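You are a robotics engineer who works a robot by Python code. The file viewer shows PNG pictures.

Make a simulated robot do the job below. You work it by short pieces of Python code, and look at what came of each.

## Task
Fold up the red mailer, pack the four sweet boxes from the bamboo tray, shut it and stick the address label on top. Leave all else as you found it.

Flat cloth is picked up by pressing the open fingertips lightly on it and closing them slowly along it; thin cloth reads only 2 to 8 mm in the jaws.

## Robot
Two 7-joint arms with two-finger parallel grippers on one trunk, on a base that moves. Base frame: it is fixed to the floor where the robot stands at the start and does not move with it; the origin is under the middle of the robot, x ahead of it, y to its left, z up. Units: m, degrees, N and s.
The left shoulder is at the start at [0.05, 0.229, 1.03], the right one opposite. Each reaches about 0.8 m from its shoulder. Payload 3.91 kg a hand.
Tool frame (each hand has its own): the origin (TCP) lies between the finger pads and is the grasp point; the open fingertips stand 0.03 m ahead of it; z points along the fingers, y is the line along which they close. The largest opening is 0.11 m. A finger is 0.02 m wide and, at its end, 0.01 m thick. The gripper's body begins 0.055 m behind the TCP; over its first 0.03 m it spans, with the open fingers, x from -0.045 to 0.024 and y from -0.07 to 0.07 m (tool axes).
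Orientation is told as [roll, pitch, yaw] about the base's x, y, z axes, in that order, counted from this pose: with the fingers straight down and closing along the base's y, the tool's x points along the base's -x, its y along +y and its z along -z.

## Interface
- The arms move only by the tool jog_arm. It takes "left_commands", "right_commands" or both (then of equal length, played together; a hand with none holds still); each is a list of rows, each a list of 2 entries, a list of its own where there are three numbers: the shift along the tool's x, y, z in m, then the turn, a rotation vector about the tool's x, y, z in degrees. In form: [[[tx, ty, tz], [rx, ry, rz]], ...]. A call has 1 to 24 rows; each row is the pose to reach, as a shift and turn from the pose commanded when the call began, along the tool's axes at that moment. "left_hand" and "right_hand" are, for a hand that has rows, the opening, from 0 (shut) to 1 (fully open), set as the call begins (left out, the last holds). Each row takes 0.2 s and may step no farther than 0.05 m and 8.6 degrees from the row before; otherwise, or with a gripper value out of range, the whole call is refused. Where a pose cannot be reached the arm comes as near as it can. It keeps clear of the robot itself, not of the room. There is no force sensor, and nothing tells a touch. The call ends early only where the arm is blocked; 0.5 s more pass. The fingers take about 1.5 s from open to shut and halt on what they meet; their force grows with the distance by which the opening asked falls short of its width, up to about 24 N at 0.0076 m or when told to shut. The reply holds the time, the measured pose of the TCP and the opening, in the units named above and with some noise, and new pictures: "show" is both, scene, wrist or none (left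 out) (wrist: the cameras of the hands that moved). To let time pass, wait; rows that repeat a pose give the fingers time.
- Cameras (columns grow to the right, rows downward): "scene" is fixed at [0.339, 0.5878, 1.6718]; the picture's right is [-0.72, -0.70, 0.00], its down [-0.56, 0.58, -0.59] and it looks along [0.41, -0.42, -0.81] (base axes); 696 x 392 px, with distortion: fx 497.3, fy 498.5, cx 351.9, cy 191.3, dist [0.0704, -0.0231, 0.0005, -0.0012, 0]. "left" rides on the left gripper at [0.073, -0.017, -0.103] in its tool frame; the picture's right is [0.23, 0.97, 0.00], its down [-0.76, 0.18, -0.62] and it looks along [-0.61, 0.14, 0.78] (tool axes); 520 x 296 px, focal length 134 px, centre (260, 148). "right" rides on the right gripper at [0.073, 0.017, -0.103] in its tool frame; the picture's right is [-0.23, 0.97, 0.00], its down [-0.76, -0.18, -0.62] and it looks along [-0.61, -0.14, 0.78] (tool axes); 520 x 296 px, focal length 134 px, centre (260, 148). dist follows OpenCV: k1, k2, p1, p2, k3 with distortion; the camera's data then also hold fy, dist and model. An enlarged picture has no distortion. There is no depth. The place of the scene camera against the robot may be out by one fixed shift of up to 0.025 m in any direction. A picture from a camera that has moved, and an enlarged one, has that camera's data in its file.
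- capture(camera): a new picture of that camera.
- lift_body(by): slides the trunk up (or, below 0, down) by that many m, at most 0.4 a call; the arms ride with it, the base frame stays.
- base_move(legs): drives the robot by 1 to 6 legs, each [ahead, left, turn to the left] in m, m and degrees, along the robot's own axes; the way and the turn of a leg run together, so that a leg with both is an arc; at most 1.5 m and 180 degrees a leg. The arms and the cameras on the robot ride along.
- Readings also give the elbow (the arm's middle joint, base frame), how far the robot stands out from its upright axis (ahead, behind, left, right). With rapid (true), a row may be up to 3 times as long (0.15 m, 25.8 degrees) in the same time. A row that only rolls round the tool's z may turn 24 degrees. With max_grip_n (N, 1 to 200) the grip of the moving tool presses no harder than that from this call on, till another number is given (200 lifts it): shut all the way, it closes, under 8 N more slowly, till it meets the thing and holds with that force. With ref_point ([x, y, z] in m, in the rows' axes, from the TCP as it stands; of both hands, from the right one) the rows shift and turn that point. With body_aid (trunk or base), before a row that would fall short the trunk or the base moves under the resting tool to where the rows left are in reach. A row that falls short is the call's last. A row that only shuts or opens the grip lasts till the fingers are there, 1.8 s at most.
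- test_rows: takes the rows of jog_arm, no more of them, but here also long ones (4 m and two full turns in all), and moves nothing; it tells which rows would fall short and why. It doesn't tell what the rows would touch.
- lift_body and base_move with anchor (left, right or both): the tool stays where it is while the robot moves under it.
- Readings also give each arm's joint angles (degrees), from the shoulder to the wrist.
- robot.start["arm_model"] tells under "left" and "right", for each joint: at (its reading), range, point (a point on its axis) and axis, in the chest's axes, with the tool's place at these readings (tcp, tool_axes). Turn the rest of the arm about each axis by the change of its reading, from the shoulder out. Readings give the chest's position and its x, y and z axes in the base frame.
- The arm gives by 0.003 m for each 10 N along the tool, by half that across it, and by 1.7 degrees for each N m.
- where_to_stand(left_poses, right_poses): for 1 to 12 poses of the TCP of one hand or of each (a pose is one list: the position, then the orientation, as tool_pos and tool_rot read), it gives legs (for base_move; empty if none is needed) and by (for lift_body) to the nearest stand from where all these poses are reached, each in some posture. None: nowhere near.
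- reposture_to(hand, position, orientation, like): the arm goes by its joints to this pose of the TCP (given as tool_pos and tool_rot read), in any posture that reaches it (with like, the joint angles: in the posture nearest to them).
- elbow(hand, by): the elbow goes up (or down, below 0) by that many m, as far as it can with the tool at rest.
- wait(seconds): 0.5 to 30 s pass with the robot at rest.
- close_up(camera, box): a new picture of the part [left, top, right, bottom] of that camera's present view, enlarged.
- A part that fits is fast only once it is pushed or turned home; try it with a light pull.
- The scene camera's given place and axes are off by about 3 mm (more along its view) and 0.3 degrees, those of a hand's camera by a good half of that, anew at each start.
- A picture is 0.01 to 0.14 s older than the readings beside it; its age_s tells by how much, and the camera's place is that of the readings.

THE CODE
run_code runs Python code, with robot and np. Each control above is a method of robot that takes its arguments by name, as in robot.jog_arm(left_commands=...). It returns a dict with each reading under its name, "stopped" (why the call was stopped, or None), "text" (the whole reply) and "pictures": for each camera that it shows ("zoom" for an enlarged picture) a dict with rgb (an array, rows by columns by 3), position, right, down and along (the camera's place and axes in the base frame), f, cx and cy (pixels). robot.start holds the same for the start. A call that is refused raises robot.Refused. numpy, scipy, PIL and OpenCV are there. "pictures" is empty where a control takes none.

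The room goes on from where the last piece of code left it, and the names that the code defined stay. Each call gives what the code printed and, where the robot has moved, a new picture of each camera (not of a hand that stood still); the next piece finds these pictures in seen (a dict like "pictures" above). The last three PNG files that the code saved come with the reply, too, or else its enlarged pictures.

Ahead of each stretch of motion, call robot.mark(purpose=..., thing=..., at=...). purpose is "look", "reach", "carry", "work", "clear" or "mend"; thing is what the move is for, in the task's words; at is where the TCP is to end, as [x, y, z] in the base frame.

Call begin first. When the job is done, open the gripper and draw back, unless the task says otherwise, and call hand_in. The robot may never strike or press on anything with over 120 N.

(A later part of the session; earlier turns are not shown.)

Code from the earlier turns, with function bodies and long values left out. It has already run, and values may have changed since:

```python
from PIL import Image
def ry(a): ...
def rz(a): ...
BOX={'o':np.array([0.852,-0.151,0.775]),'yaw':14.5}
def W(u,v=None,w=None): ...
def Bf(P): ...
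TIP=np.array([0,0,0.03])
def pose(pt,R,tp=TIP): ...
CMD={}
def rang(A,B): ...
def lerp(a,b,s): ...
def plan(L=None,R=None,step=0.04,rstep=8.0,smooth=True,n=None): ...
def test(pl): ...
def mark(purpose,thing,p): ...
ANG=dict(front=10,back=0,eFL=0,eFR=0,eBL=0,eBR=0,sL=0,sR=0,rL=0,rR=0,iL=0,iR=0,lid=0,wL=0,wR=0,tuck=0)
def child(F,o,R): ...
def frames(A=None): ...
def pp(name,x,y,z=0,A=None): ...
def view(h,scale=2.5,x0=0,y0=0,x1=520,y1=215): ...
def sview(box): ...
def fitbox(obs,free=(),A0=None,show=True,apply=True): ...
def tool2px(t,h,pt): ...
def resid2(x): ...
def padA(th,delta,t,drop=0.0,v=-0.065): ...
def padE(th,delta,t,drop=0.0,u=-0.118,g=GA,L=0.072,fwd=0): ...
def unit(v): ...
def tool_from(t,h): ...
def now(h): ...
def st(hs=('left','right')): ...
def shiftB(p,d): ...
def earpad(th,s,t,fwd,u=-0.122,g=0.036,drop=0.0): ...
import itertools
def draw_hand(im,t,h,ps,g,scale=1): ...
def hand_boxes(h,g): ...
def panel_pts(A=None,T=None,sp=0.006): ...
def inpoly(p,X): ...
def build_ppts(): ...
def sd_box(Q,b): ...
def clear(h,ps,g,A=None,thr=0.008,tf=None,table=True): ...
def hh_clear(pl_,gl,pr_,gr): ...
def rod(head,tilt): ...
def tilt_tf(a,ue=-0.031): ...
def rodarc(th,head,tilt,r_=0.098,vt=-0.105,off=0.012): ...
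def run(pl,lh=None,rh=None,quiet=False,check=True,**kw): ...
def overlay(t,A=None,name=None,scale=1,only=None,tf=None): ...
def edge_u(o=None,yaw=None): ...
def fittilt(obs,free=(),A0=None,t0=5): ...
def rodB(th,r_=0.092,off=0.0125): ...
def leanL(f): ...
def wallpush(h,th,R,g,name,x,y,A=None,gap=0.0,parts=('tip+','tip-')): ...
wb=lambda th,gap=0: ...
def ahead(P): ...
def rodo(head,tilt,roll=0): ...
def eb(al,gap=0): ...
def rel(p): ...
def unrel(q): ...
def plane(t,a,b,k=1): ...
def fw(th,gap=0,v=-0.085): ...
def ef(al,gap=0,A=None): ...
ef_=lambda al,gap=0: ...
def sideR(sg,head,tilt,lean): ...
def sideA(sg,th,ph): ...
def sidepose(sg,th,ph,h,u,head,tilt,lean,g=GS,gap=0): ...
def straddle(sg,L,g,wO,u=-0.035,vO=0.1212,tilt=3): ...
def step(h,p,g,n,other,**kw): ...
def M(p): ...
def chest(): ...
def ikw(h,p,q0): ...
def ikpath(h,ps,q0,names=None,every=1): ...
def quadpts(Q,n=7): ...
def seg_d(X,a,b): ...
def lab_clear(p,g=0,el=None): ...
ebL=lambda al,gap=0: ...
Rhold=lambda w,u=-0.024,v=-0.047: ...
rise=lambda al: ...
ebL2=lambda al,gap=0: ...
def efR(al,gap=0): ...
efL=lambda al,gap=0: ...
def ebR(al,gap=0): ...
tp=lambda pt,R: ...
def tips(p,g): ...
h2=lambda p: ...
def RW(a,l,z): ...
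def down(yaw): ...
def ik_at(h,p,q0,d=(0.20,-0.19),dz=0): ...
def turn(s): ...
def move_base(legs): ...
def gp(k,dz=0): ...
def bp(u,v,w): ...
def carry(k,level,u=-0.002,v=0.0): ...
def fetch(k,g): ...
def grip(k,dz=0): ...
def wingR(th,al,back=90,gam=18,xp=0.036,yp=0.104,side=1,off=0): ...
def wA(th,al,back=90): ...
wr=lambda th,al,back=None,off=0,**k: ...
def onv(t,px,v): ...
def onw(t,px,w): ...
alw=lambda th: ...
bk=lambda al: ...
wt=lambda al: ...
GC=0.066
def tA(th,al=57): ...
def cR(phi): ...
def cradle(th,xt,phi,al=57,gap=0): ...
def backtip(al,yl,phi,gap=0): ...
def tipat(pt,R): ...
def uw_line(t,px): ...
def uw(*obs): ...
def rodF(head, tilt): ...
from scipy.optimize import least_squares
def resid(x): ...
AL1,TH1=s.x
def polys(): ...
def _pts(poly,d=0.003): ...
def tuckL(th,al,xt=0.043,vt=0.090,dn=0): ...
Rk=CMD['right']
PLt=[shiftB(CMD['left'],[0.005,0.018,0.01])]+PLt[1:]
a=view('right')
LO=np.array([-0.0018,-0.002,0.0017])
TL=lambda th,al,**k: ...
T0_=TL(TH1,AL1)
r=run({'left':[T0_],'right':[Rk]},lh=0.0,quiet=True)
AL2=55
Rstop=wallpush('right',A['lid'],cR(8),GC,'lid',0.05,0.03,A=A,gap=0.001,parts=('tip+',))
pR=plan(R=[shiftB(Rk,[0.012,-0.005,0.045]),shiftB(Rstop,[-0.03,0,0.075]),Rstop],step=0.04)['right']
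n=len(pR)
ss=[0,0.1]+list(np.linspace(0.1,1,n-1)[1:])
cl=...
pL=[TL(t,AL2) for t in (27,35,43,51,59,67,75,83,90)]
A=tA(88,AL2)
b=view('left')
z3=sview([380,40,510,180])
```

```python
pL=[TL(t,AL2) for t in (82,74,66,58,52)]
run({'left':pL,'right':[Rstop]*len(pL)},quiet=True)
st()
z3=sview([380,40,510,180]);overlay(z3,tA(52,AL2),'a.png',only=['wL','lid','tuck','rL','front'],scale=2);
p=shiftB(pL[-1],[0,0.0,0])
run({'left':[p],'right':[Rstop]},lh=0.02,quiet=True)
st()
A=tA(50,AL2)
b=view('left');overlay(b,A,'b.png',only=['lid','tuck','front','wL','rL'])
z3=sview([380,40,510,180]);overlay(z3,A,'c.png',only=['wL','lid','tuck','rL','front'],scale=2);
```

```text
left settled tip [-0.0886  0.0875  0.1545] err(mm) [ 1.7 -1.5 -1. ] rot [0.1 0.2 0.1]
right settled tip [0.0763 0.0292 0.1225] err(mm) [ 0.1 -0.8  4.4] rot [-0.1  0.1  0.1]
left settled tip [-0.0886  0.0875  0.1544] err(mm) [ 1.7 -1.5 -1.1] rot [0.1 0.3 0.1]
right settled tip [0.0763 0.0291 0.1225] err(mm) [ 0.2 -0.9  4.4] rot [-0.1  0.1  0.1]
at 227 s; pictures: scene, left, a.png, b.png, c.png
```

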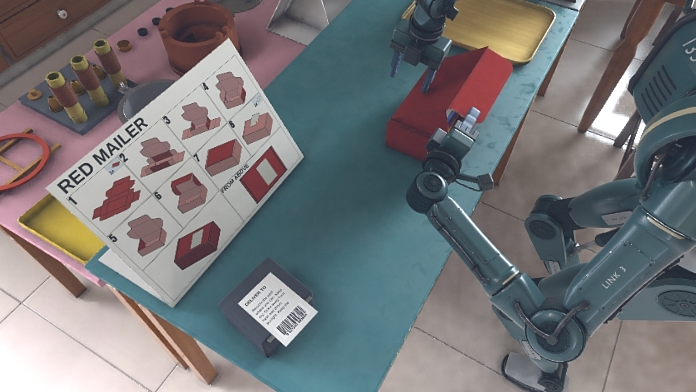

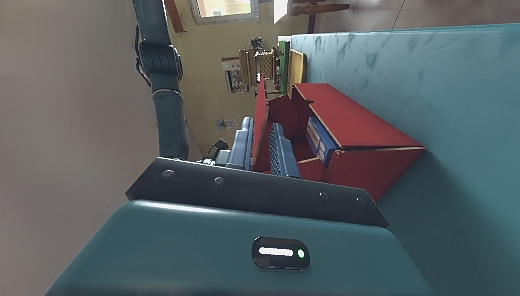

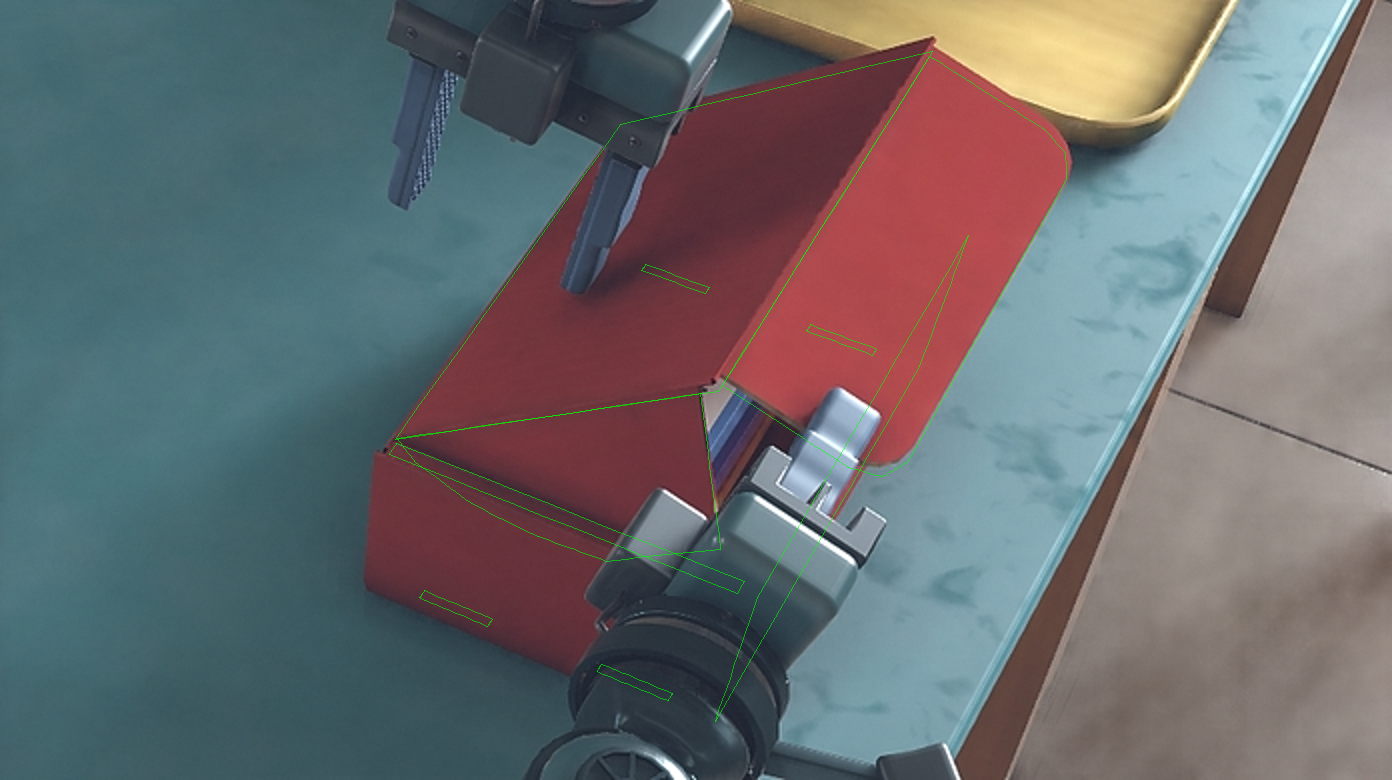

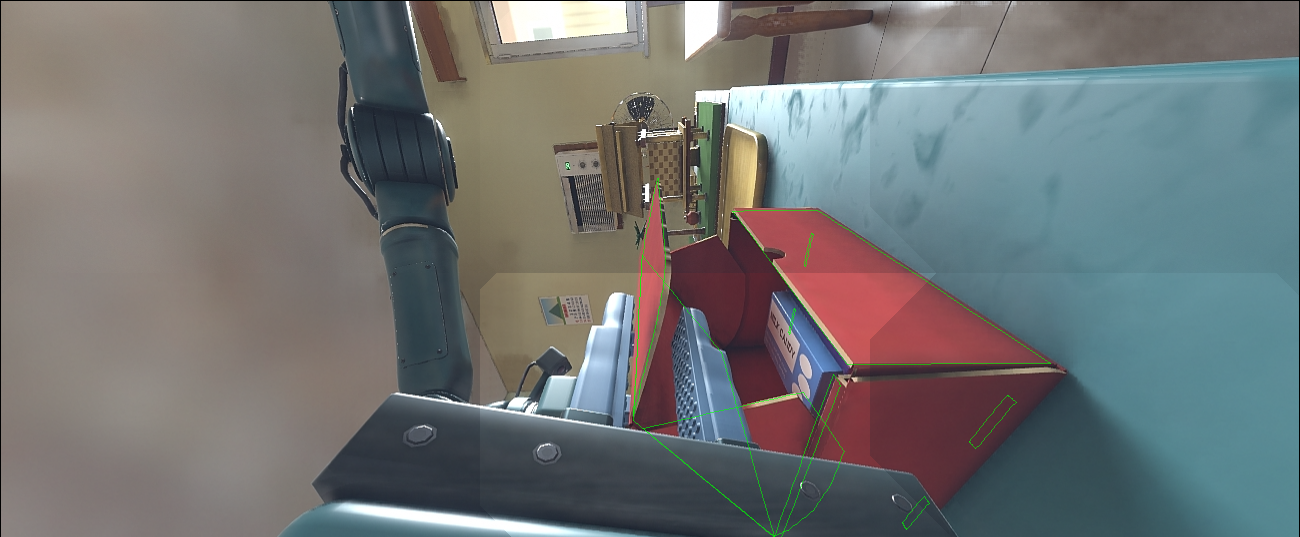

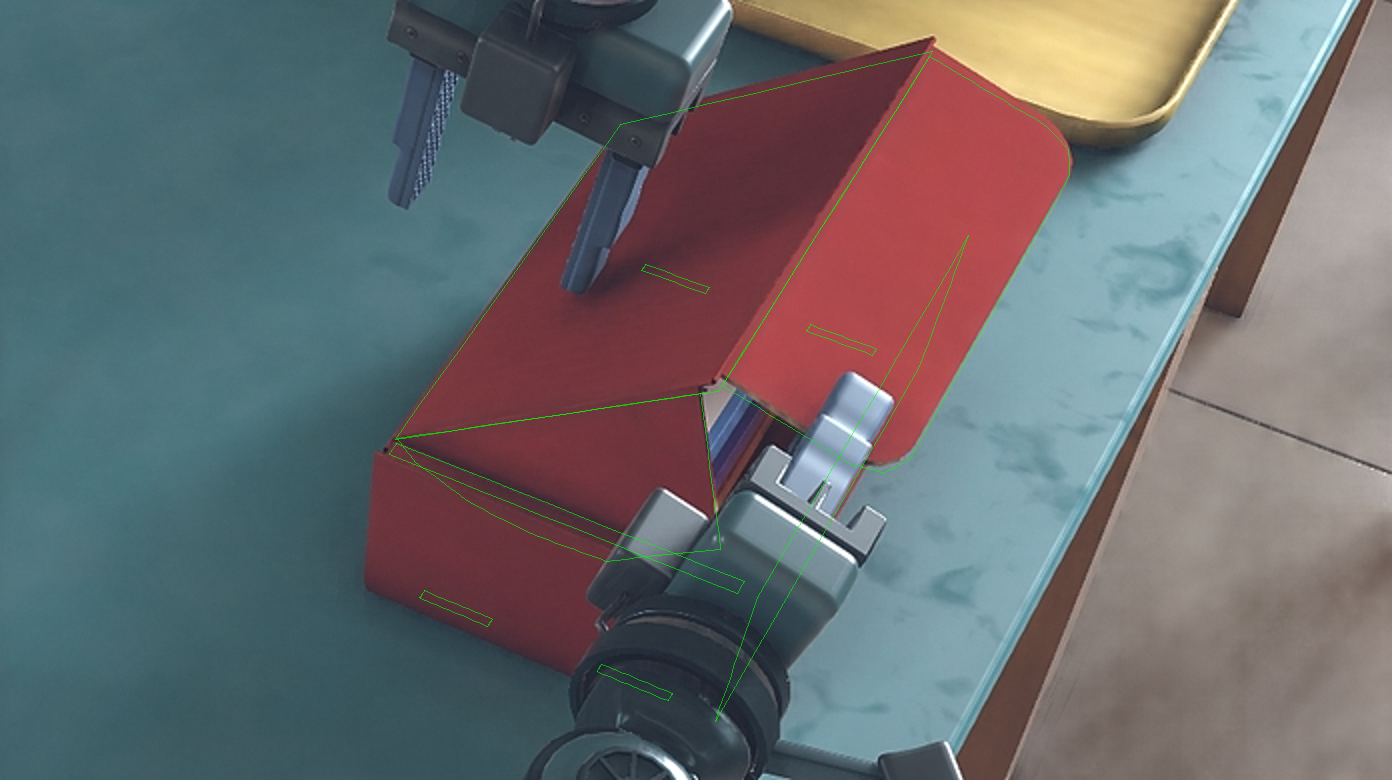

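```python
BOX['o']=W(-0.001,0,0);AL2=54;ANG.update(tA(51,AL2))
def pushL(th,al,xt=0.043,vt=0.066,gap=0,yw=16):
    A=tA(th,al);F=frames(A)['tuck'];X=F[1][:,0];z=np.array([0,-1.,0])*np.cos(np.radians(yw))+F[1][:,2]*np.sin(np.radians(yw))
    R=rz(BOX['yaw'])@np.stack([X,np.cross(z,X),z],1)
    return shiftB(wallpush('left',th,R,0,'tuck',xt,vt,A=A,gap=gap),LO)
outL=shiftB(CMD['left'],[0,0.034,0])
PA=[shiftB(CMD['left'],[0,0.017,0]),outL]
sv=CMD['left'];CMD['left']=outL
PB=plan(L=[pushL(51,AL2,0.046,0.125,0.012,8),pushL(51,AL2,0.046,0.066,0.008),pushL(51,AL2,0.046,0.066,0.003)],step=0.025)['left'];CMD['left']=sv
for p in PA+PB: print(Bf(p[0]+p[1]@TIP+0).round(3),clear('left',shiftB(p,-LO),0.02,thr=0.006))
PT=[(59,0.0455),(67,0.045),(75,0.044),(83,0.0435),(91,0.043),(99,0.0425),(106,0.042)]
for th,xt in PT: print(th,[c for c in clear('left',shiftB(pushL(th,55,xt),-LO),0,tA(th,55),thr=0.012) if c[0]!='tuck'])
for al in (58,62,66,68): print('al',al,[c for c in clear('left',shiftB(pushL(106,al,0.042),-LO),0,tA(106,al),thr=0.012) if c[0]!='tuck'],pp('tuck',0.0715,0,-0.001,tA(106,al)).round(4))
print(pp('front',0.0782,0,0.001))
RO=np.array([0,0,-0.004])
def stopR(al,r=0.05,gap=0.0,phi=8,v=0.05):
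    A=tA(100,al);return shiftB(wallpush('right',A['lid'],cR(phi),GC,'lid',r,v,A=A,gap=gap,parts=('tip+',)),RO)
print(hh_clear(pushL(106,66),0,stopR(66),GC));test({'left':PA+PB+[pushL(t,55,x) for t,x in PT]});
```

```text
[-0.089  0.106  0.156] [('tuck', 'tip-', 5.5)]
[-0.089  0.123  0.156] []
[-0.093  0.123  0.166] []
[-0.097  0.112  0.178] []
[-0.097  0.091  0.178] [('tuck', 'tip+', 0.1)]
[-0.097  0.07   0.176] [('tuck', 'tip+', -1.3), ('tuck', 'fing+', -1.6)]
[-0.096  0.064  0.172] [('tuck', 'tip+', -4.9), ('tuck', 'fing+', -4.9)]
59 []
67 []
75 []
83 []
91 []
99 []
106 []
al 58 [] [-0.0725  0.      0.0914]
al 62 [] [-0.073  0.     0.081]
al 66 [('front', 'tip+', 10.7), ('front', 'fing+', 9.7), ('front', 'tip-', 10.7), ('front', 'fing-', 10.9), ('eFL', 'fing+', 10.7), ('sL', 'fing+', 7.3), ('rL', 'fing+', 7.6), ('iL', 'fing+', 7.6), ('table', 'cam', 5.1)] [-0.0727  0.      0.0705]
al 68 [('front', 'tip+', 5.2), ('front', 'fing+', 4.2), ('front', 'tip-', 5.2), ('front', 'fing-', 5.9), ('eFL', 'fing+', 5.3), ('sL', 'fing+', 2.2), ('rL', 'fing+', 3.5), ('iL', 'fing+', 3.5), ('table', 'cam', -2.0)] [-0.0723  0.      0.0653]
[-0.0799  0.      0.0796]
(0.089, 'tip+', 'fing+')
14 rows: every row is in reach
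at 227 s; pictures: scene
```

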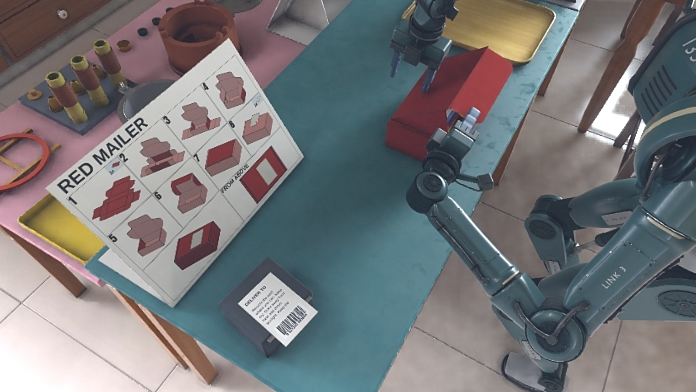

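```python
def pushL(th,al,xt=0.043,vt=0.066,gap=0,yw=16,tau=None):
    A=tA(th,al);F=frames(A)['tuck'];psi=np.radians(np.interp(th+al,[105,172],[105,142]));tau=np.interp(th+al,[105,160],[0,9]) if tau is None else tau
    X=np.array([-np.sin(psi),0,np.cos(psi)]);z=np.array([0,-1.,0])*np.cos(np.radians(yw))+F[1][:,2]*np.sin(np.radians(yw))+np.array([0,0,-np.sin(np.radians(tau))]);z/=np.linalg.norm(z)
    X=X-z*(X@z);X/=np.linalg.norm(X)
    R=rz(BOX['yaw'])@np.stack([X,np.cross(z,X),z],1)
    return shiftB(wallpush('left',th,R,0,'tuck',xt,vt,A=A,gap=gap),LO)
CMD['left']=outL
PB=plan(L=[pushL(51,AL2,0.046,0.125,0.012,8),pushL(51,AL2,0.046,0.066,0.008),pushL(51,AL2,0.046,0.066,0.003)],step=0.025)['left'];CMD['left']=sv
for p in PB: print(Bf(p[0]+p[1]@TIP+0).round(3),clear('left',shiftB(p,-LO),0.0,thr=0.006))
PT=[(59,0.046),(67,0.046),(75,0.046),(83,0.0455),(91,0.045),(99,0.0445),(106,0.044)]
for th,xt in PT: print(th,clear('left',shiftB(pushL(th,55,xt),-LO),0,tA(th,55),thr=0.004))
for al in (62,66,67): print('al',al,[c for c in clear('left',shiftB(pushL(106,al,0.044),-LO),0,tA(106,al),thr=0.02) if c[0]!='tuck'])
test({'left':PA+PB+[pushL(t,55,x) for t,x in PT]+[pushL(106,66,0.044)]});
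```

```text
[-0.093  0.123  0.166] []
[-0.097  0.112  0.178] []
[-0.097  0.091  0.178] []
[-0.097  0.07   0.176] []
[-0.096  0.064  0.172] [('tuck', 'tip+', 3.1), ('tuck', 'fing+', 3.4)]
59 [('tuck', 'tip+', 0.6), ('tuck', 'fing+', 0.8)]
67 [('tuck', 'tip+', 0.7), ('tuck', 'fing+', 1.1)]
75 [('tuck', 'tip+', 0.6), ('tuck', 'fing+', 1.5)]
83 [('tuck', 'tip+', 0.6), ('tuck', 'fing+', 1.6)]
91 [('tuck', 'tip+', 0.5), ('tuck', 'fing+', 1.7)]
99 [('tuck', 'tip+', 0.5), ('tuck', 'fing+', 1.7)]
106 [('tuck', 'tip+', 0.4), ('tuck', 'fing+', 1.6)]
al 62 [('front', 'tip+', 16.3), ('front', 'fing+', 16.2), ('wL', 'fing+', 16.1)]
al 66 [('front', 'tip+', 5.3), ('front', 'fing+', 5.2), ('front', 'tip-', 13.0), ('front', 'fing-', 18.4), ('eFL', 'fing+', 14.2), ('wL', 'fing+', 15.8), ('sL', 'fing+', 14.9), ('rL', 'fing+', 15.6), ('iL', 'fing+', 15.6)]
al 67 [('front', 'tip+', 2.5), ('front', 'fing+', 2.6), ('front', 'tip-', 10.9), ('front', 'fing-', 16.6), ('eFL', 'fing+', 12.3), ('wL', 'fing+', 15.8), ('sL', 'fing+', 13.4), ('sL', 'carr+', 19.7), ('rL', 'fing+', 14.2), ('iL', 'fing+', 14.2)]
15 rows: every row is in reach
at 227 s; pictures: scene
```

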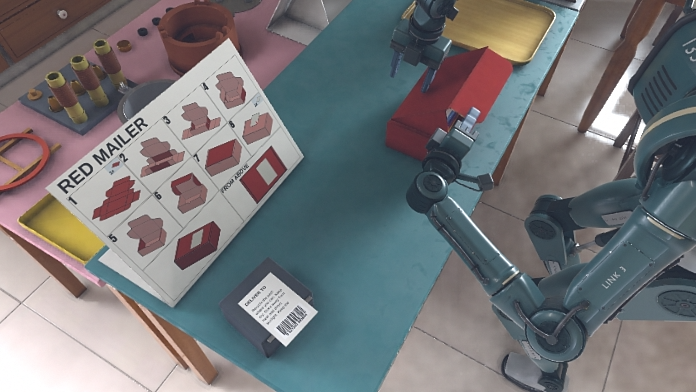

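```python
Rs=stopR(54.3)
mark('reach','mailer tuck flap',PB[-1])
run({'left':PA,'right':[lerp(Rstop,stopR(54.3,gap=0.004),s) for s in (0.5,1)]},quiet=True)
PT=[(59,0.045),(67,0.045),(75,0.0445),(83,0.044),(91,0.043),(99,0.0425),(106,0.042)]
run({'left':PB,'right':plan(R=[Rs],n=len(PB))['right']},lh=0.0,quiet=True)
PP=[pushL(t,54.5,x) for t,x in PT]
mark('work','mailer tuck flap',PP[-1])
run({'left':PP[:4],'right':[Rs]*4})
st()
A=tA(83,54.5)
b=view('left');overlay(b,A,'b.png',only=['lid','tuck','front','wL','rL'])
z3=sview([380,40,510,180]);overlay(z3,A,'c.png',only=['wL','lid','tuck','rL','front'],scale=2);
```

```text
t 230.2
left tip [-0.0871  0.0619  0.1428] err(mm) [ 0.4 -2.1 -2.4] rot err 0.4 gap 0.0 q [12, 44, -24, 120, 99, -51, 3]
right tip [0.0761 0.0474 0.1145] err(mm) [ 0.2 -2.7  0.7] rot err 0.3 gap 0.0661 q [102, -5, -117, 58, 109, -70, -32]
left settled tip [-0.0885  0.0638  0.143 ] err(mm) [-1.  -0.2 -2.2] rot [ 0.2 -0.4 -0. ]
right settled tip [0.0743 0.0494 0.1146] err(mm) [-1.6 -0.6  0.8] rot [-0.   0.1  0.1]
at 230 s; pictures: scene, right, left, b.png, c.png
```

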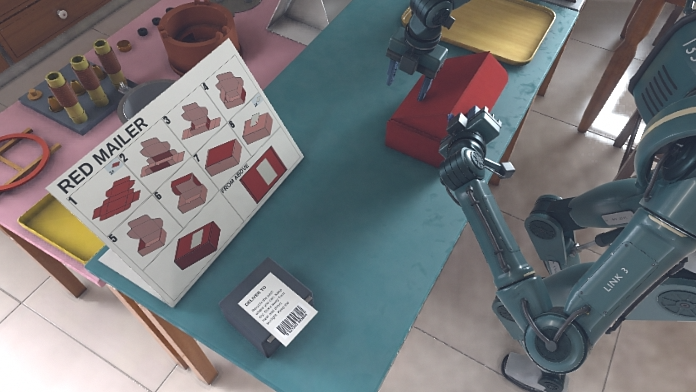

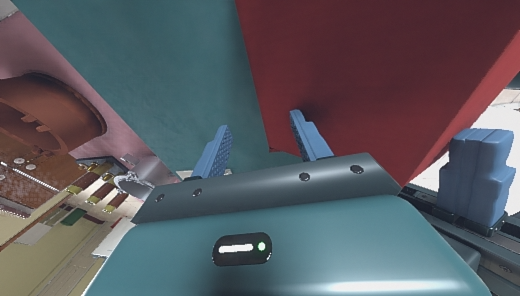

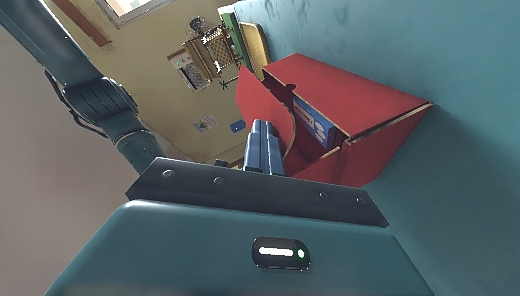

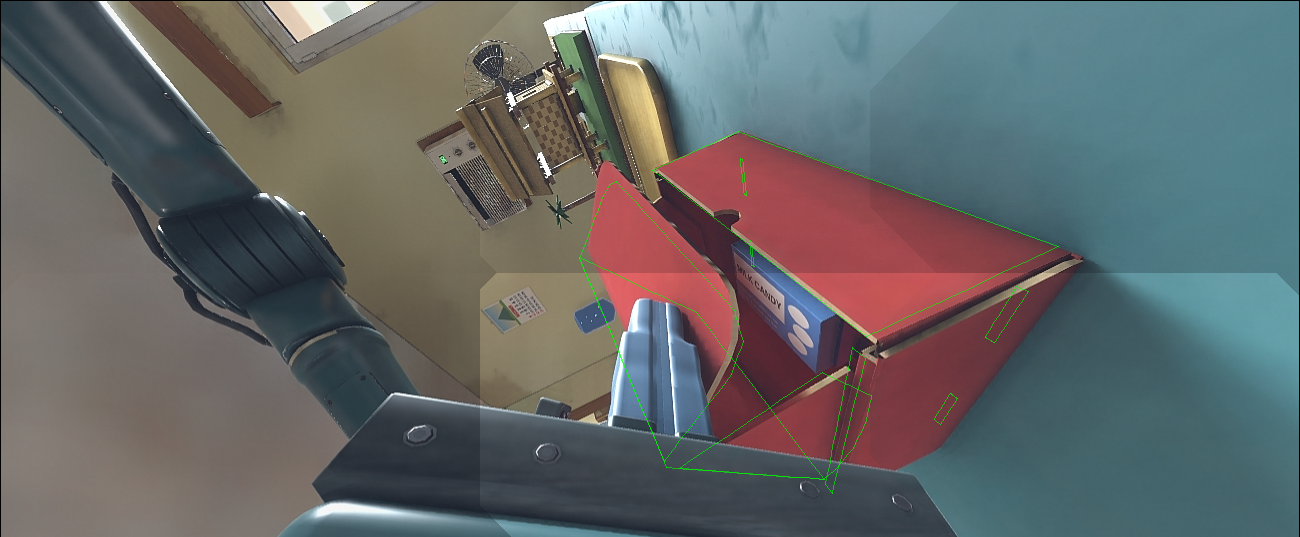

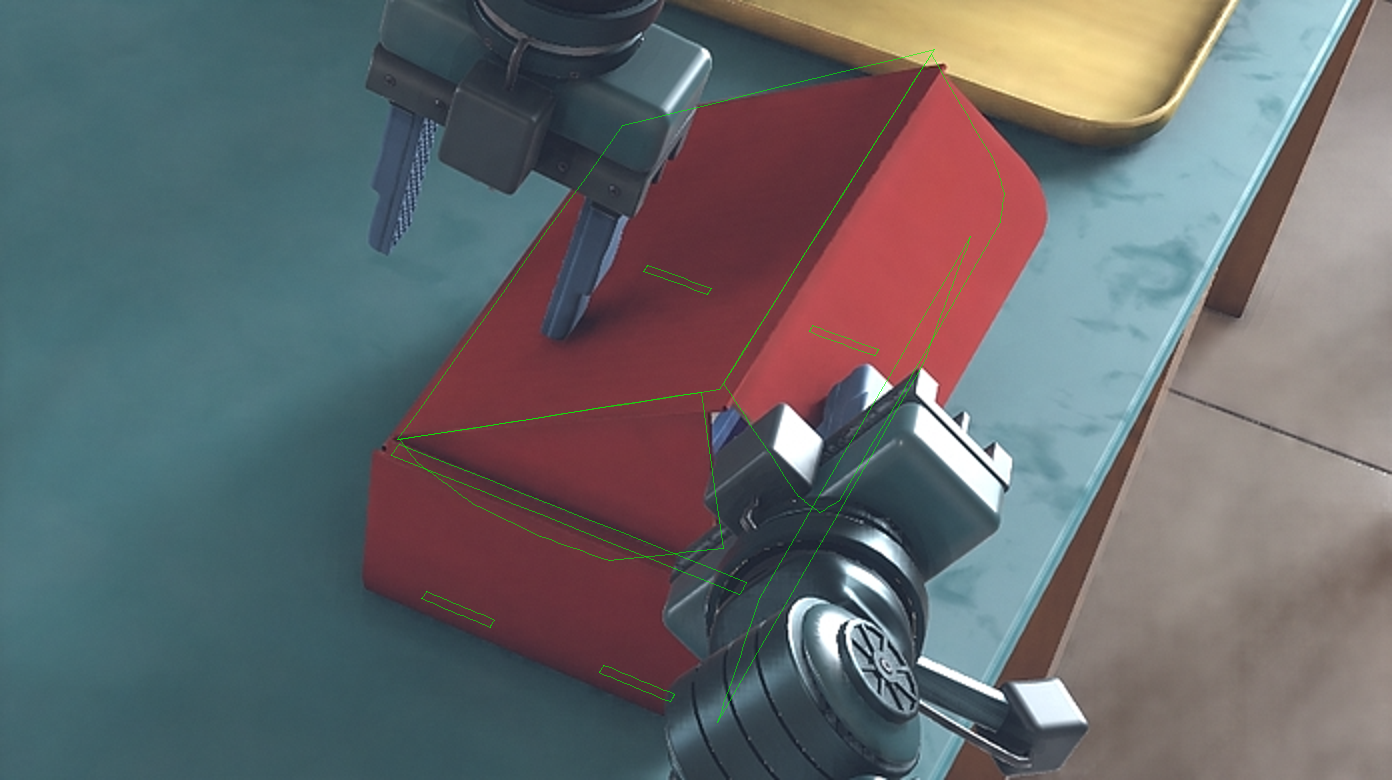

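```python
b2=view('left',6,220,45,380,190);Image.fromarray(b2['rgb']).save('a.png');ZC=z3
a=view('right');Image.fromarray(a['rgb']).save('b.png')
```

```text
at 230 s; pictures: a.png, b.png
```

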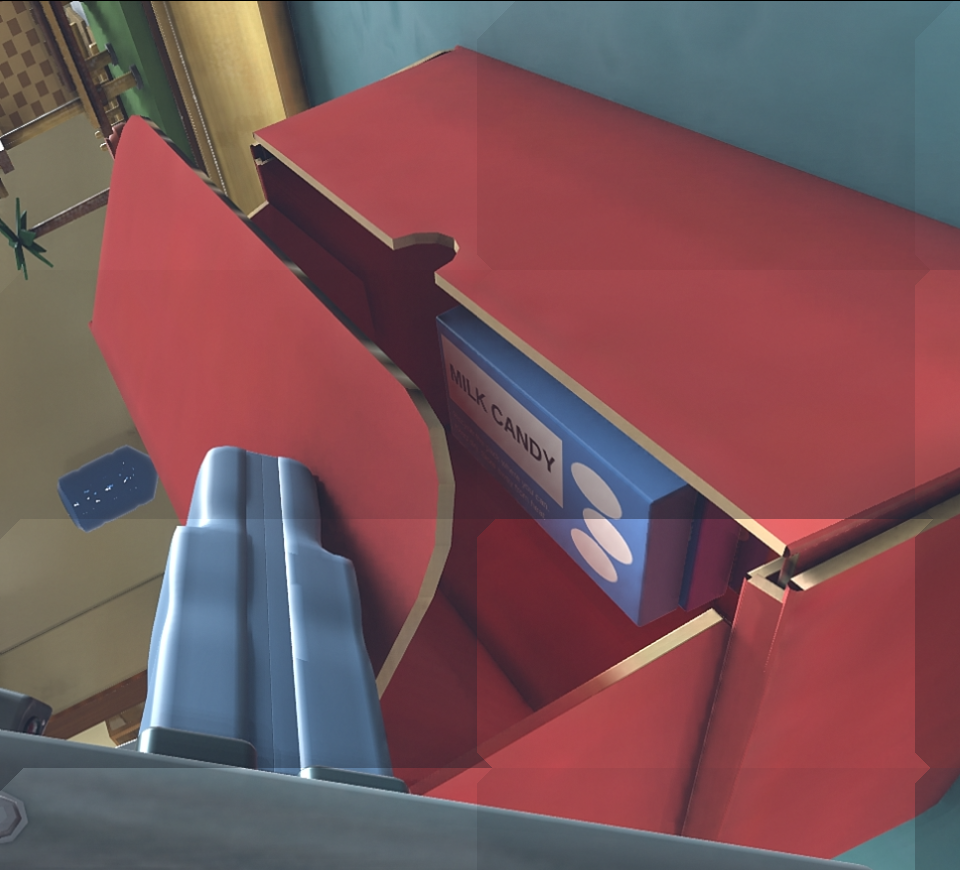

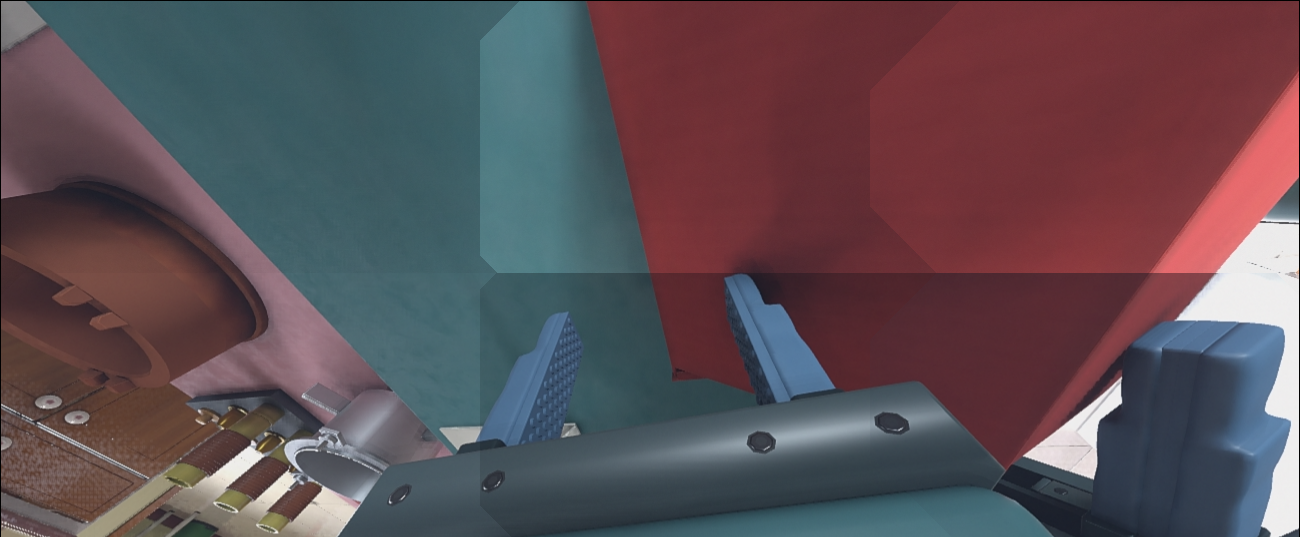

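```python
def fit2(lines,x0):
    def f(x):
        A={**tA(x[1],x[0]),'front':x[2]};out=[]
        for t,px,k,lx,lz in lines:
            o,d=uw_line(t,px);e=pp(k,lx,0,lz,A)[[0,2]]+[x[3],0]-o;out.append((e[0]*d[1]-e[1]*d[0])*1000)
        return out+[x[3]*200,(x[2]-87)*0.1]
    s=least_squares(f,x0,x_scale=[1,1,1,0.001]);print('lid %.1f tuck %.1f front %.1f du %.4f'%tuple(s.x),np.round(s.fun,1));return s.x
x=fit2([(b2,(300,270),'tuck',0.0715,0),(b2,(130,420),'tuck',0,-0.001),(b2,(600,408),'front',0.0782,0),(b2,(800,170),'front',0,-0.001),(a,(1260,222),'tuck',0.0715,-0.001),(a,(1230,168),'tuck',0,-0.001),(a,(600,60),'lid',0,-0.001)],[59,65,87,0])
A=tA(x[1],x[0]);overlay(ZC,A,'c.png',only=['wL','lid','tuck','rL','front'],scale=2);overlay(b2,A,'b.png',only=['wL','lid','tuck','rL','front'])
Ln=now('left');F=frames(A)['tuck']
for k in ('tip+','tip-'):
    C=Bf(Ln[0]+np.array(list(itertools.product(*hand_boxes('left',0)[k])))@Ln[1].T);Q=(C-F[0])@F[1];print(k,Q[np.argsort(-Q[:,2])[:2]].round(4))
print(clear('right',now('right'),GC,A,thr=0.01));print('tuck edge',pp('tuck',0.0715,0,0,A))
```

```text
lid 59.4 tuck 65.2 front 86.0 du 0.0004 [-0.5  0.8 -0.   0.3 -0.2  0.9 -0.4  0.1 -0.1]
tip+ [[0.0266 0.0673 0.0011]
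 [0.0466 0.067  0.0008]]
tip- [[ 0.0264  0.0639 -0.0083]
 [ 0.0464  0.0636 -0.0086]]
[('lid', 'tip+', 1.3)]
tuck edge [-0.1126  0.      0.1162]
at 230 s; pictures: c.png, b.png
```

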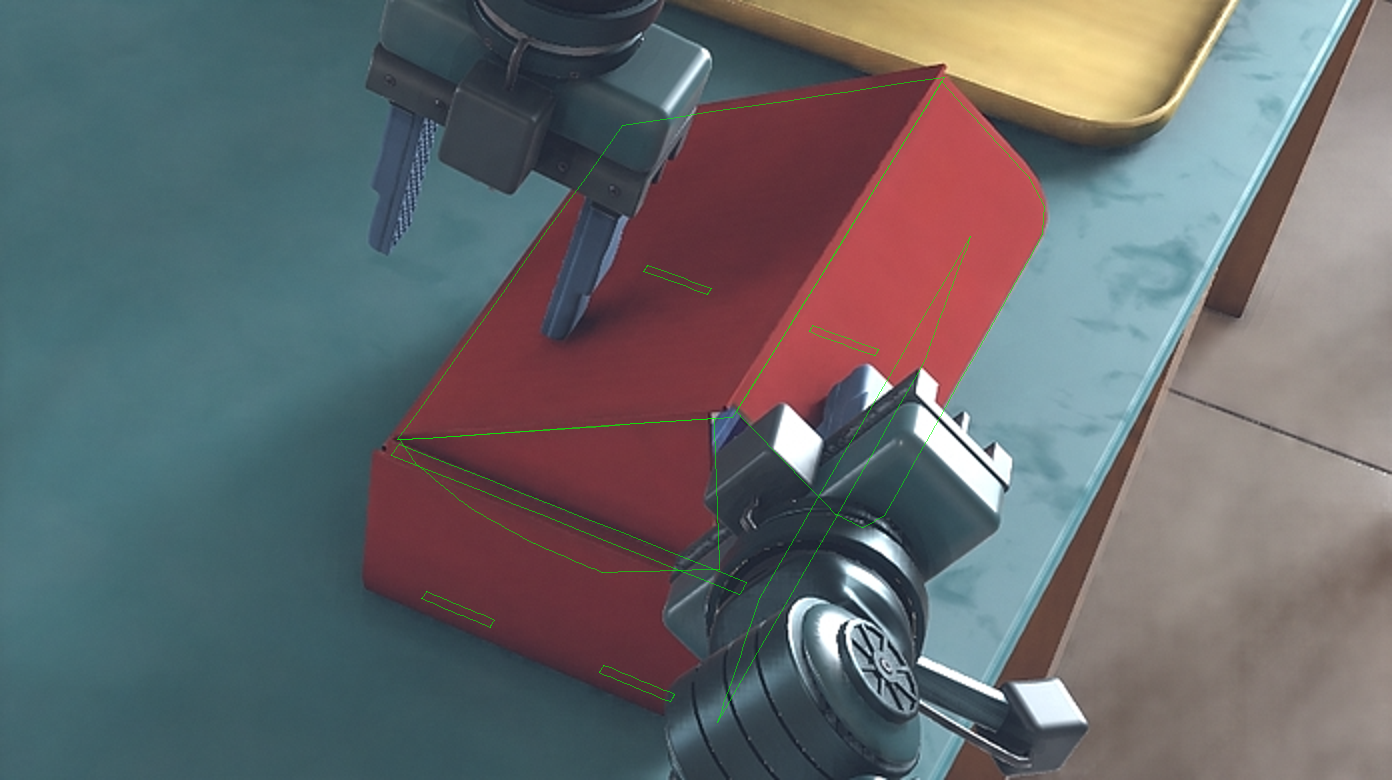

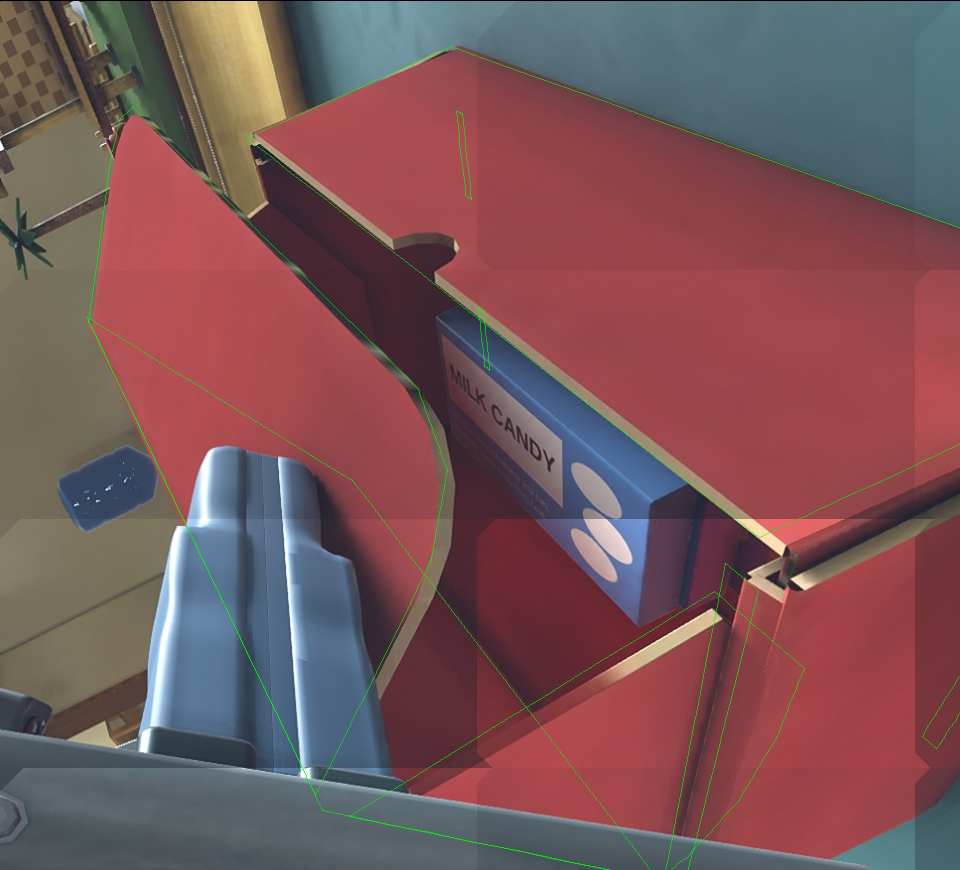

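```python
ANG.update(tA(65,59.4));ANG['front']=86;BOX['o']=W(0.0004,0.002,0)
def pushL2(th,al,xt=0.047,vt=0.064,lead=6,tau=18,yw=18,gap=-0.002):
    A=tA(th,al);F=frames(A)['tuck'];psi=np.radians(th+al+lead)
    X=np.array([-np.sin(psi),0,np.cos(psi)]);z=np.array([0,-1.,0])*np.cos(np.radians(yw))+F[1][:,2]*np.sin(np.radians(yw))+F[1][:,0]*np.sin(np.radians(tau));z/=np.linalg.norm(z)
    X=X-z*(X@z);X/=np.linalg.norm(X);R=rz(BOX['yaw'])@np.stack([X,np.cross(z,X),z],1)
    return pose(F[0]+F[1]@np.array([xt,vt,-0.001-gap]),R,[0.01,0.01,0.03])
print('hand now vs pushL2(65)',((pushL2(65,59.4,lead=0,tau=4,yw=16)[0]-Ln[0])@rz(BOX['yaw'])*1000).round(1),rang(pushL2(65,59.4,lead=0,tau=4,yw=16)[1],Ln[1]))
PT2=[(69,59,2,7),(74,58.5,4,10),(80,58.5,5,13),(86,58.5,5,15),(92,58.5,5,17),(98,58.5,4,18),(103,58.5,3,19),(107,58.5,2,20)]
PP2=[pushL2(t,al,lead=l,tau=ta) for t,al,l,ta in PT2]
for c,p in zip(PT2,PP2): print(c,clear('left',p,0,tA(c[0],c[1]),thr=0.012),hh_clear(p,0,CMD['right'],GC)[0])
for al in (63,66,68): p=pushL2(107,al,lead=0,tau=22);print(al,[c for c in clear('left',p,0,tA(107,al),thr=0.02) if c[0]!='tuck'],pp('tuck',0.0715,0,-0.001,tA(107,al)).round(4))
test({'left':PP2+[pushL2(107,67,lead=0,tau=22)]});
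```

```text
hand now vs pushL2(65) [ 2.9 -0.7 -0.5] 6.065000648932892
(69, 59, 2, 7) [('tuck', 'tip+', -1.6), ('tuck', 'fing+', -1.2), ('tuck', 'tip-', 7.4)] 0.0808
(74, 58.5, 4, 10) [('tuck', 'tip+', -1.6), ('tuck', 'fing+', -1.1), ('tuck', 'tip-', 7.6)] 0.0784
(80, 58.5, 5, 13) [('tuck', 'tip+', -1.6), ('tuck', 'fing+', -1.1), ('tuck', 'tip-', 7.6)] 0.0756
(86, 58.5, 5, 15) [('tuck', 'tip+', -1.6), ('tuck', 'fing+', -1.2), ('tuck', 'tip-', 7.6)] 0.0737
(92, 58.5, 5, 17) [('tuck', 'tip+', -1.7), ('tuck', 'fing+', -1.3), ('tuck', 'tip-', 7.5)] 0.0721
(98, 58.5, 4, 18) [('lid', 'carr+', 11.2), ('tuck', 'tip+', -1.8), ('tuck', 'fing+', -1.7), ('tuck', 'tip-', 7.1)] 0.0723
(103, 58.5, 3, 19) [('lid', 'carr+', 10.4), ('tuck', 'tip+', -2.0), ('tuck', 'fing+', -2.0), ('tuck', 'tip-', 6.7), ('tuck', 'fing-', 11.9)] 0.0723
(107, 58.5, 2, 20) [('lid', 'fing+', 11.8), ('lid', 'carr+', 9.5), ('tuck', 'tip+', -2.3), ('tuck', 'fing+', -2.3), ('tuck', 'tip-', 6.4), ('tuck', 'fing-', 11.4)] 0.0713
63 [('lid', 'fing+', 10.2), ('lid', 'carr+', 8.0), ('wL', 'fing+', 14.3), ('wL', 'carr+', 14.5)] [-0.0717  0.      0.0781]
66 [('front', 'tip+', 16.3), ('front', 'tip-', 15.7), ('lid', 'fing+', 10.2), ('lid', 'carr+', 8.0), ('wL', 'fing+', 14.3), ('wL', 'carr+', 14.5)] [-0.0714  0.      0.0704]
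68 [('front', 'tip+', 11.3), ('front', 'fing+', 15.6), ('front', 'tip-', 10.2), ('front', 'fing-', 15.6), ('lid', 'fing+', 10.2), ('lid', 'carr+', 8.0), ('wL', 'fing+', 14.3), ('wL', 'carr+', 14.5)] [-0.071   0.      0.0652]
9 rows: every row is in reach
at 230 s; pictures: scene
```

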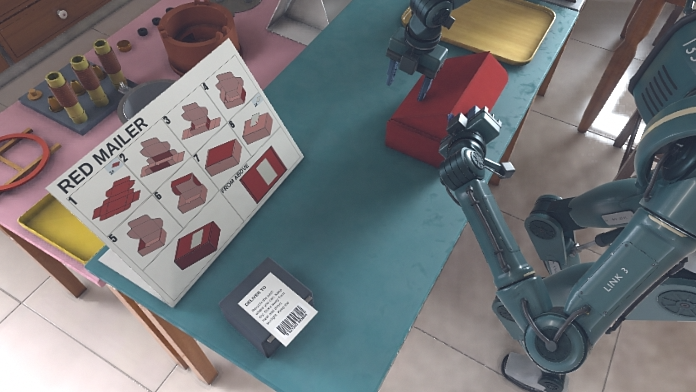

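```python
LO2=np.array([0.0005,0,0.0015])
PP2=[shiftB(pushL2(t,al,lead=l,tau=ta,yw=min(23,17+1.5*(i+1))),LO2) for i,(t,al,l,ta) in enumerate(PT2)]
run({'left':PP2[:5],'right':[Rs]*5})
st()
A=tA(92,58.5)
b2=view('left',4,190,20,420,200);overlay(b2,A,'b.png',only=['lid','tuck','front','wL','rL']);Image.fromarray(b2['rgb']).save('a.png')
z3=sview([380,40,510,180]);overlay(z3,A,'c.png',only=['wL','lid','tuck','rL','front'],scale=2);
```

```text
Traceback (most recent call last):
  File "code173", line 3, in <module>
    run({'left':PP2[:5],'right':[Rs]*5})
    ~~~^^^^^^^^^^^^^^^^^^^^^^^^^^^^^^^^^
  File "code39", line 12, in run
    r=robot.jog_arm(**args,**kw); LAST['r']=r
Refused: row 1 steps farther than a row can; nothing moved
at 230 s; pictures: scene
```

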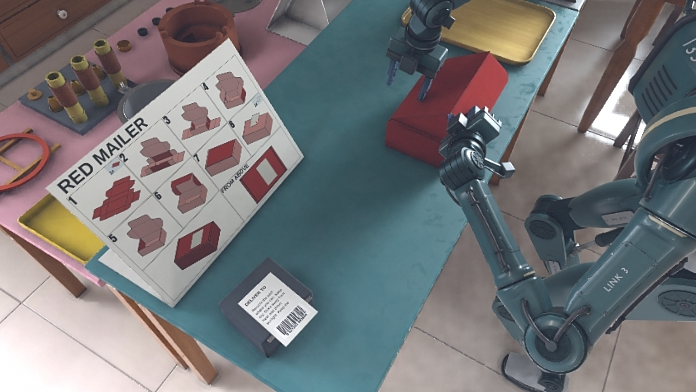

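```python
ps=plan(L=PP2[:5],smooth=False,step=0.02,rstep=7.5)['left'];print(len(ps))
run({'left':ps,'right':[Rs]*len(ps)})
st()
A=tA(92,58.5)
b2=view('left',4,190,20,420,200);overlay(b2,A,'b.png',only=['lid','tuck','front','wL','rL']);Image.fromarray(b2['rgb']).save('a.png')
z3=sview([380,40,510,180]);overlay(z3,A,'c.png',only=['wL','lid','tuck','rL','front'],scale=2);
```

```text
6
t 231.6
left tip [-0.0757  0.0569  0.13  ] err(mm) [ 2.3 -0.5 -0.8] rot err 0.4 gap 0.0 q [20, 43, -29, 119, 89, -56, -16]
right tip [0.076  0.0451 0.1146] err(mm) [ 0.4 -2.9  0.8] rot err 0.2 gap 0.0662 q [102, -5, -117, 58, 109, -70, -32]
left settled tip [-0.0782  0.0584  0.1304] err(mm) [-0.2  0.9 -0.3] rot [ 0.1  0.2 -0.2]
right settled tip [0.0743 0.0472 0.1147] err(mm) [-1.3 -0.8  1. ] rot [-0.1  0.   0.2]
at 232 s; pictures: scene, left, b.png, a.png, c.png
```

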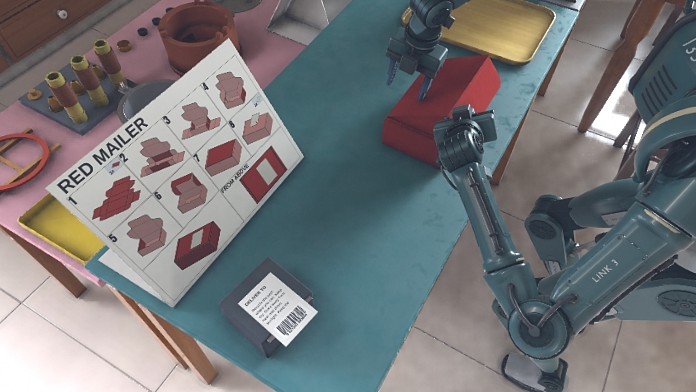

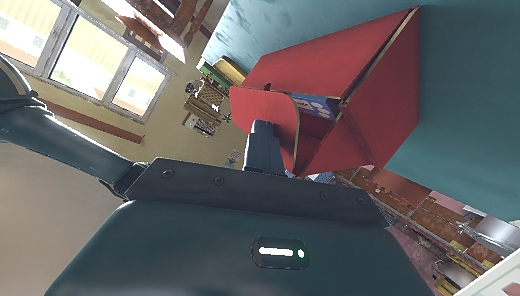

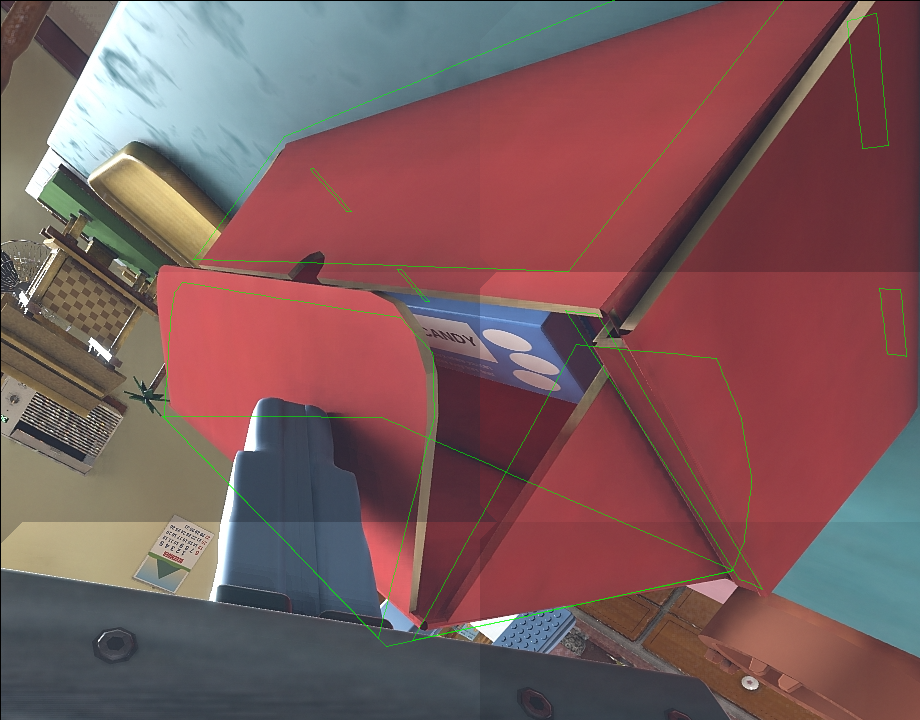

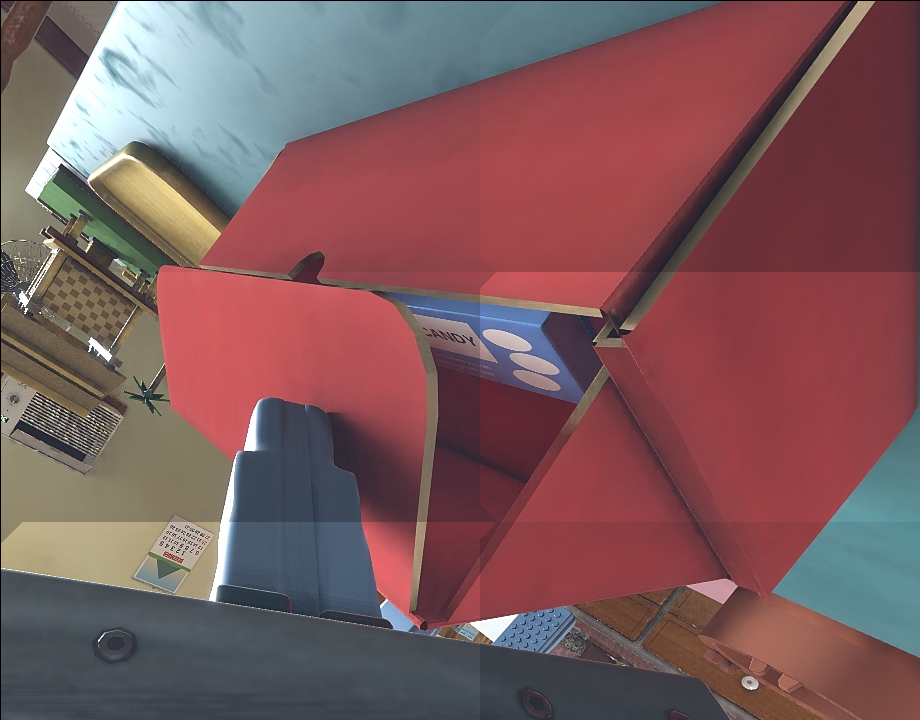

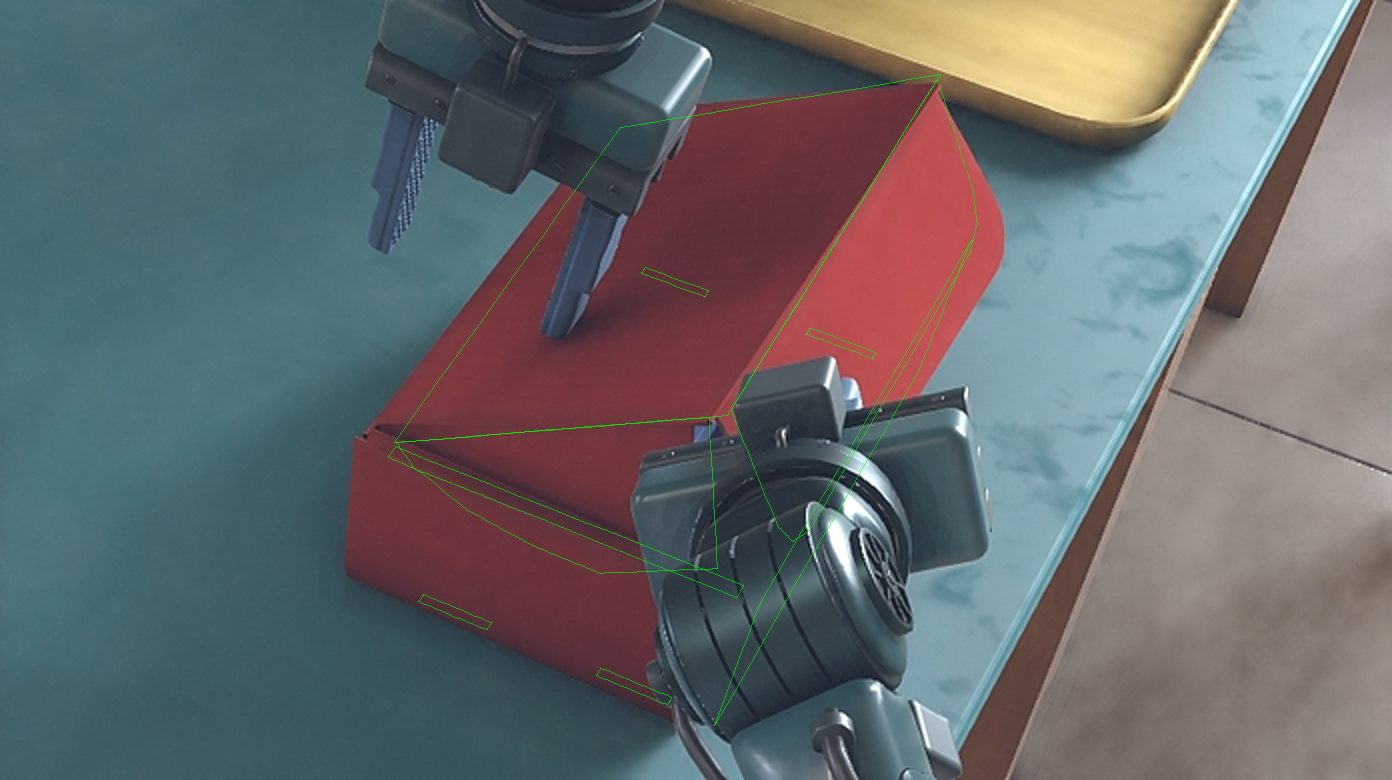

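```python
ANG.update(tA(76,62));ANG['front']=86;ZC=z3
print(frames()['sL'][1].round(1))
obs=[(b2,(603,315),'front',(0.0782,-0.116,0)),(b2,(200,267),'front',(0.0782,0.116,0)),(b2,(286,144),'front',(0,0.116,-0.001)),(b2,(289,277),'front',(0.0782,0.011,0)),(b2,(320,284),'front',(0.0782,-0.011,0)),
 (b2,(414,611),'tuck',(0,0.106,0)),(b2,(170,401),'tuck',(0,-0.106,-0.001)),(b2,(432,373),'tuck',(0.054,0.106,0)),(b2,(373,292),'tuck',(0.0715,0.088,0)),
 (b2,(917,406),'base',(0.078,0.1215,0)),(b2,(770,594),'base',(0.079,0.1215,0.079))]
s=fitbox(obs,free=('lid','tuck','front'))
a=view('right');overlay(a,None,'a.png',only=['lid','tuck','rL','back']);overlay(b2,None,'b.png',only=['lid','tuck','front','wL','rL']);overlay(ZC,None,'c.png',only=['wL','lid','tuck','rL','front','sL'],scale=2)
Ln=now('left');F=frames()['tuck']
print('corner on tuck',((Bf(Ln[0]+Ln[1]@np.array([0.01,0.01,0.03]))-F[0])@F[1]).round(4),'edge',pp('tuck',0.0715,0,0))
```

```text
[[ 0. -1. -0.]
 [ 0.  0. -1.]
 [ 1.  0.  0.]]
shift(mm, box axes) [ 6.5 -1.7  0. ] dyaw -1.54 {'lid': np.float64(62.8), 'tuck': np.float64(74.1), 'front': np.float64(87.6)} res [1.4 1.3 1.8 0.9 1.1 0.9 0.6 2.7 1.7 1.1 1.4]
corner on tuck [0.0385 0.0644 0.0023] edge [-0.107   0.      0.0957]
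at 232 s; pictures: a.png, b.png, c.png
```

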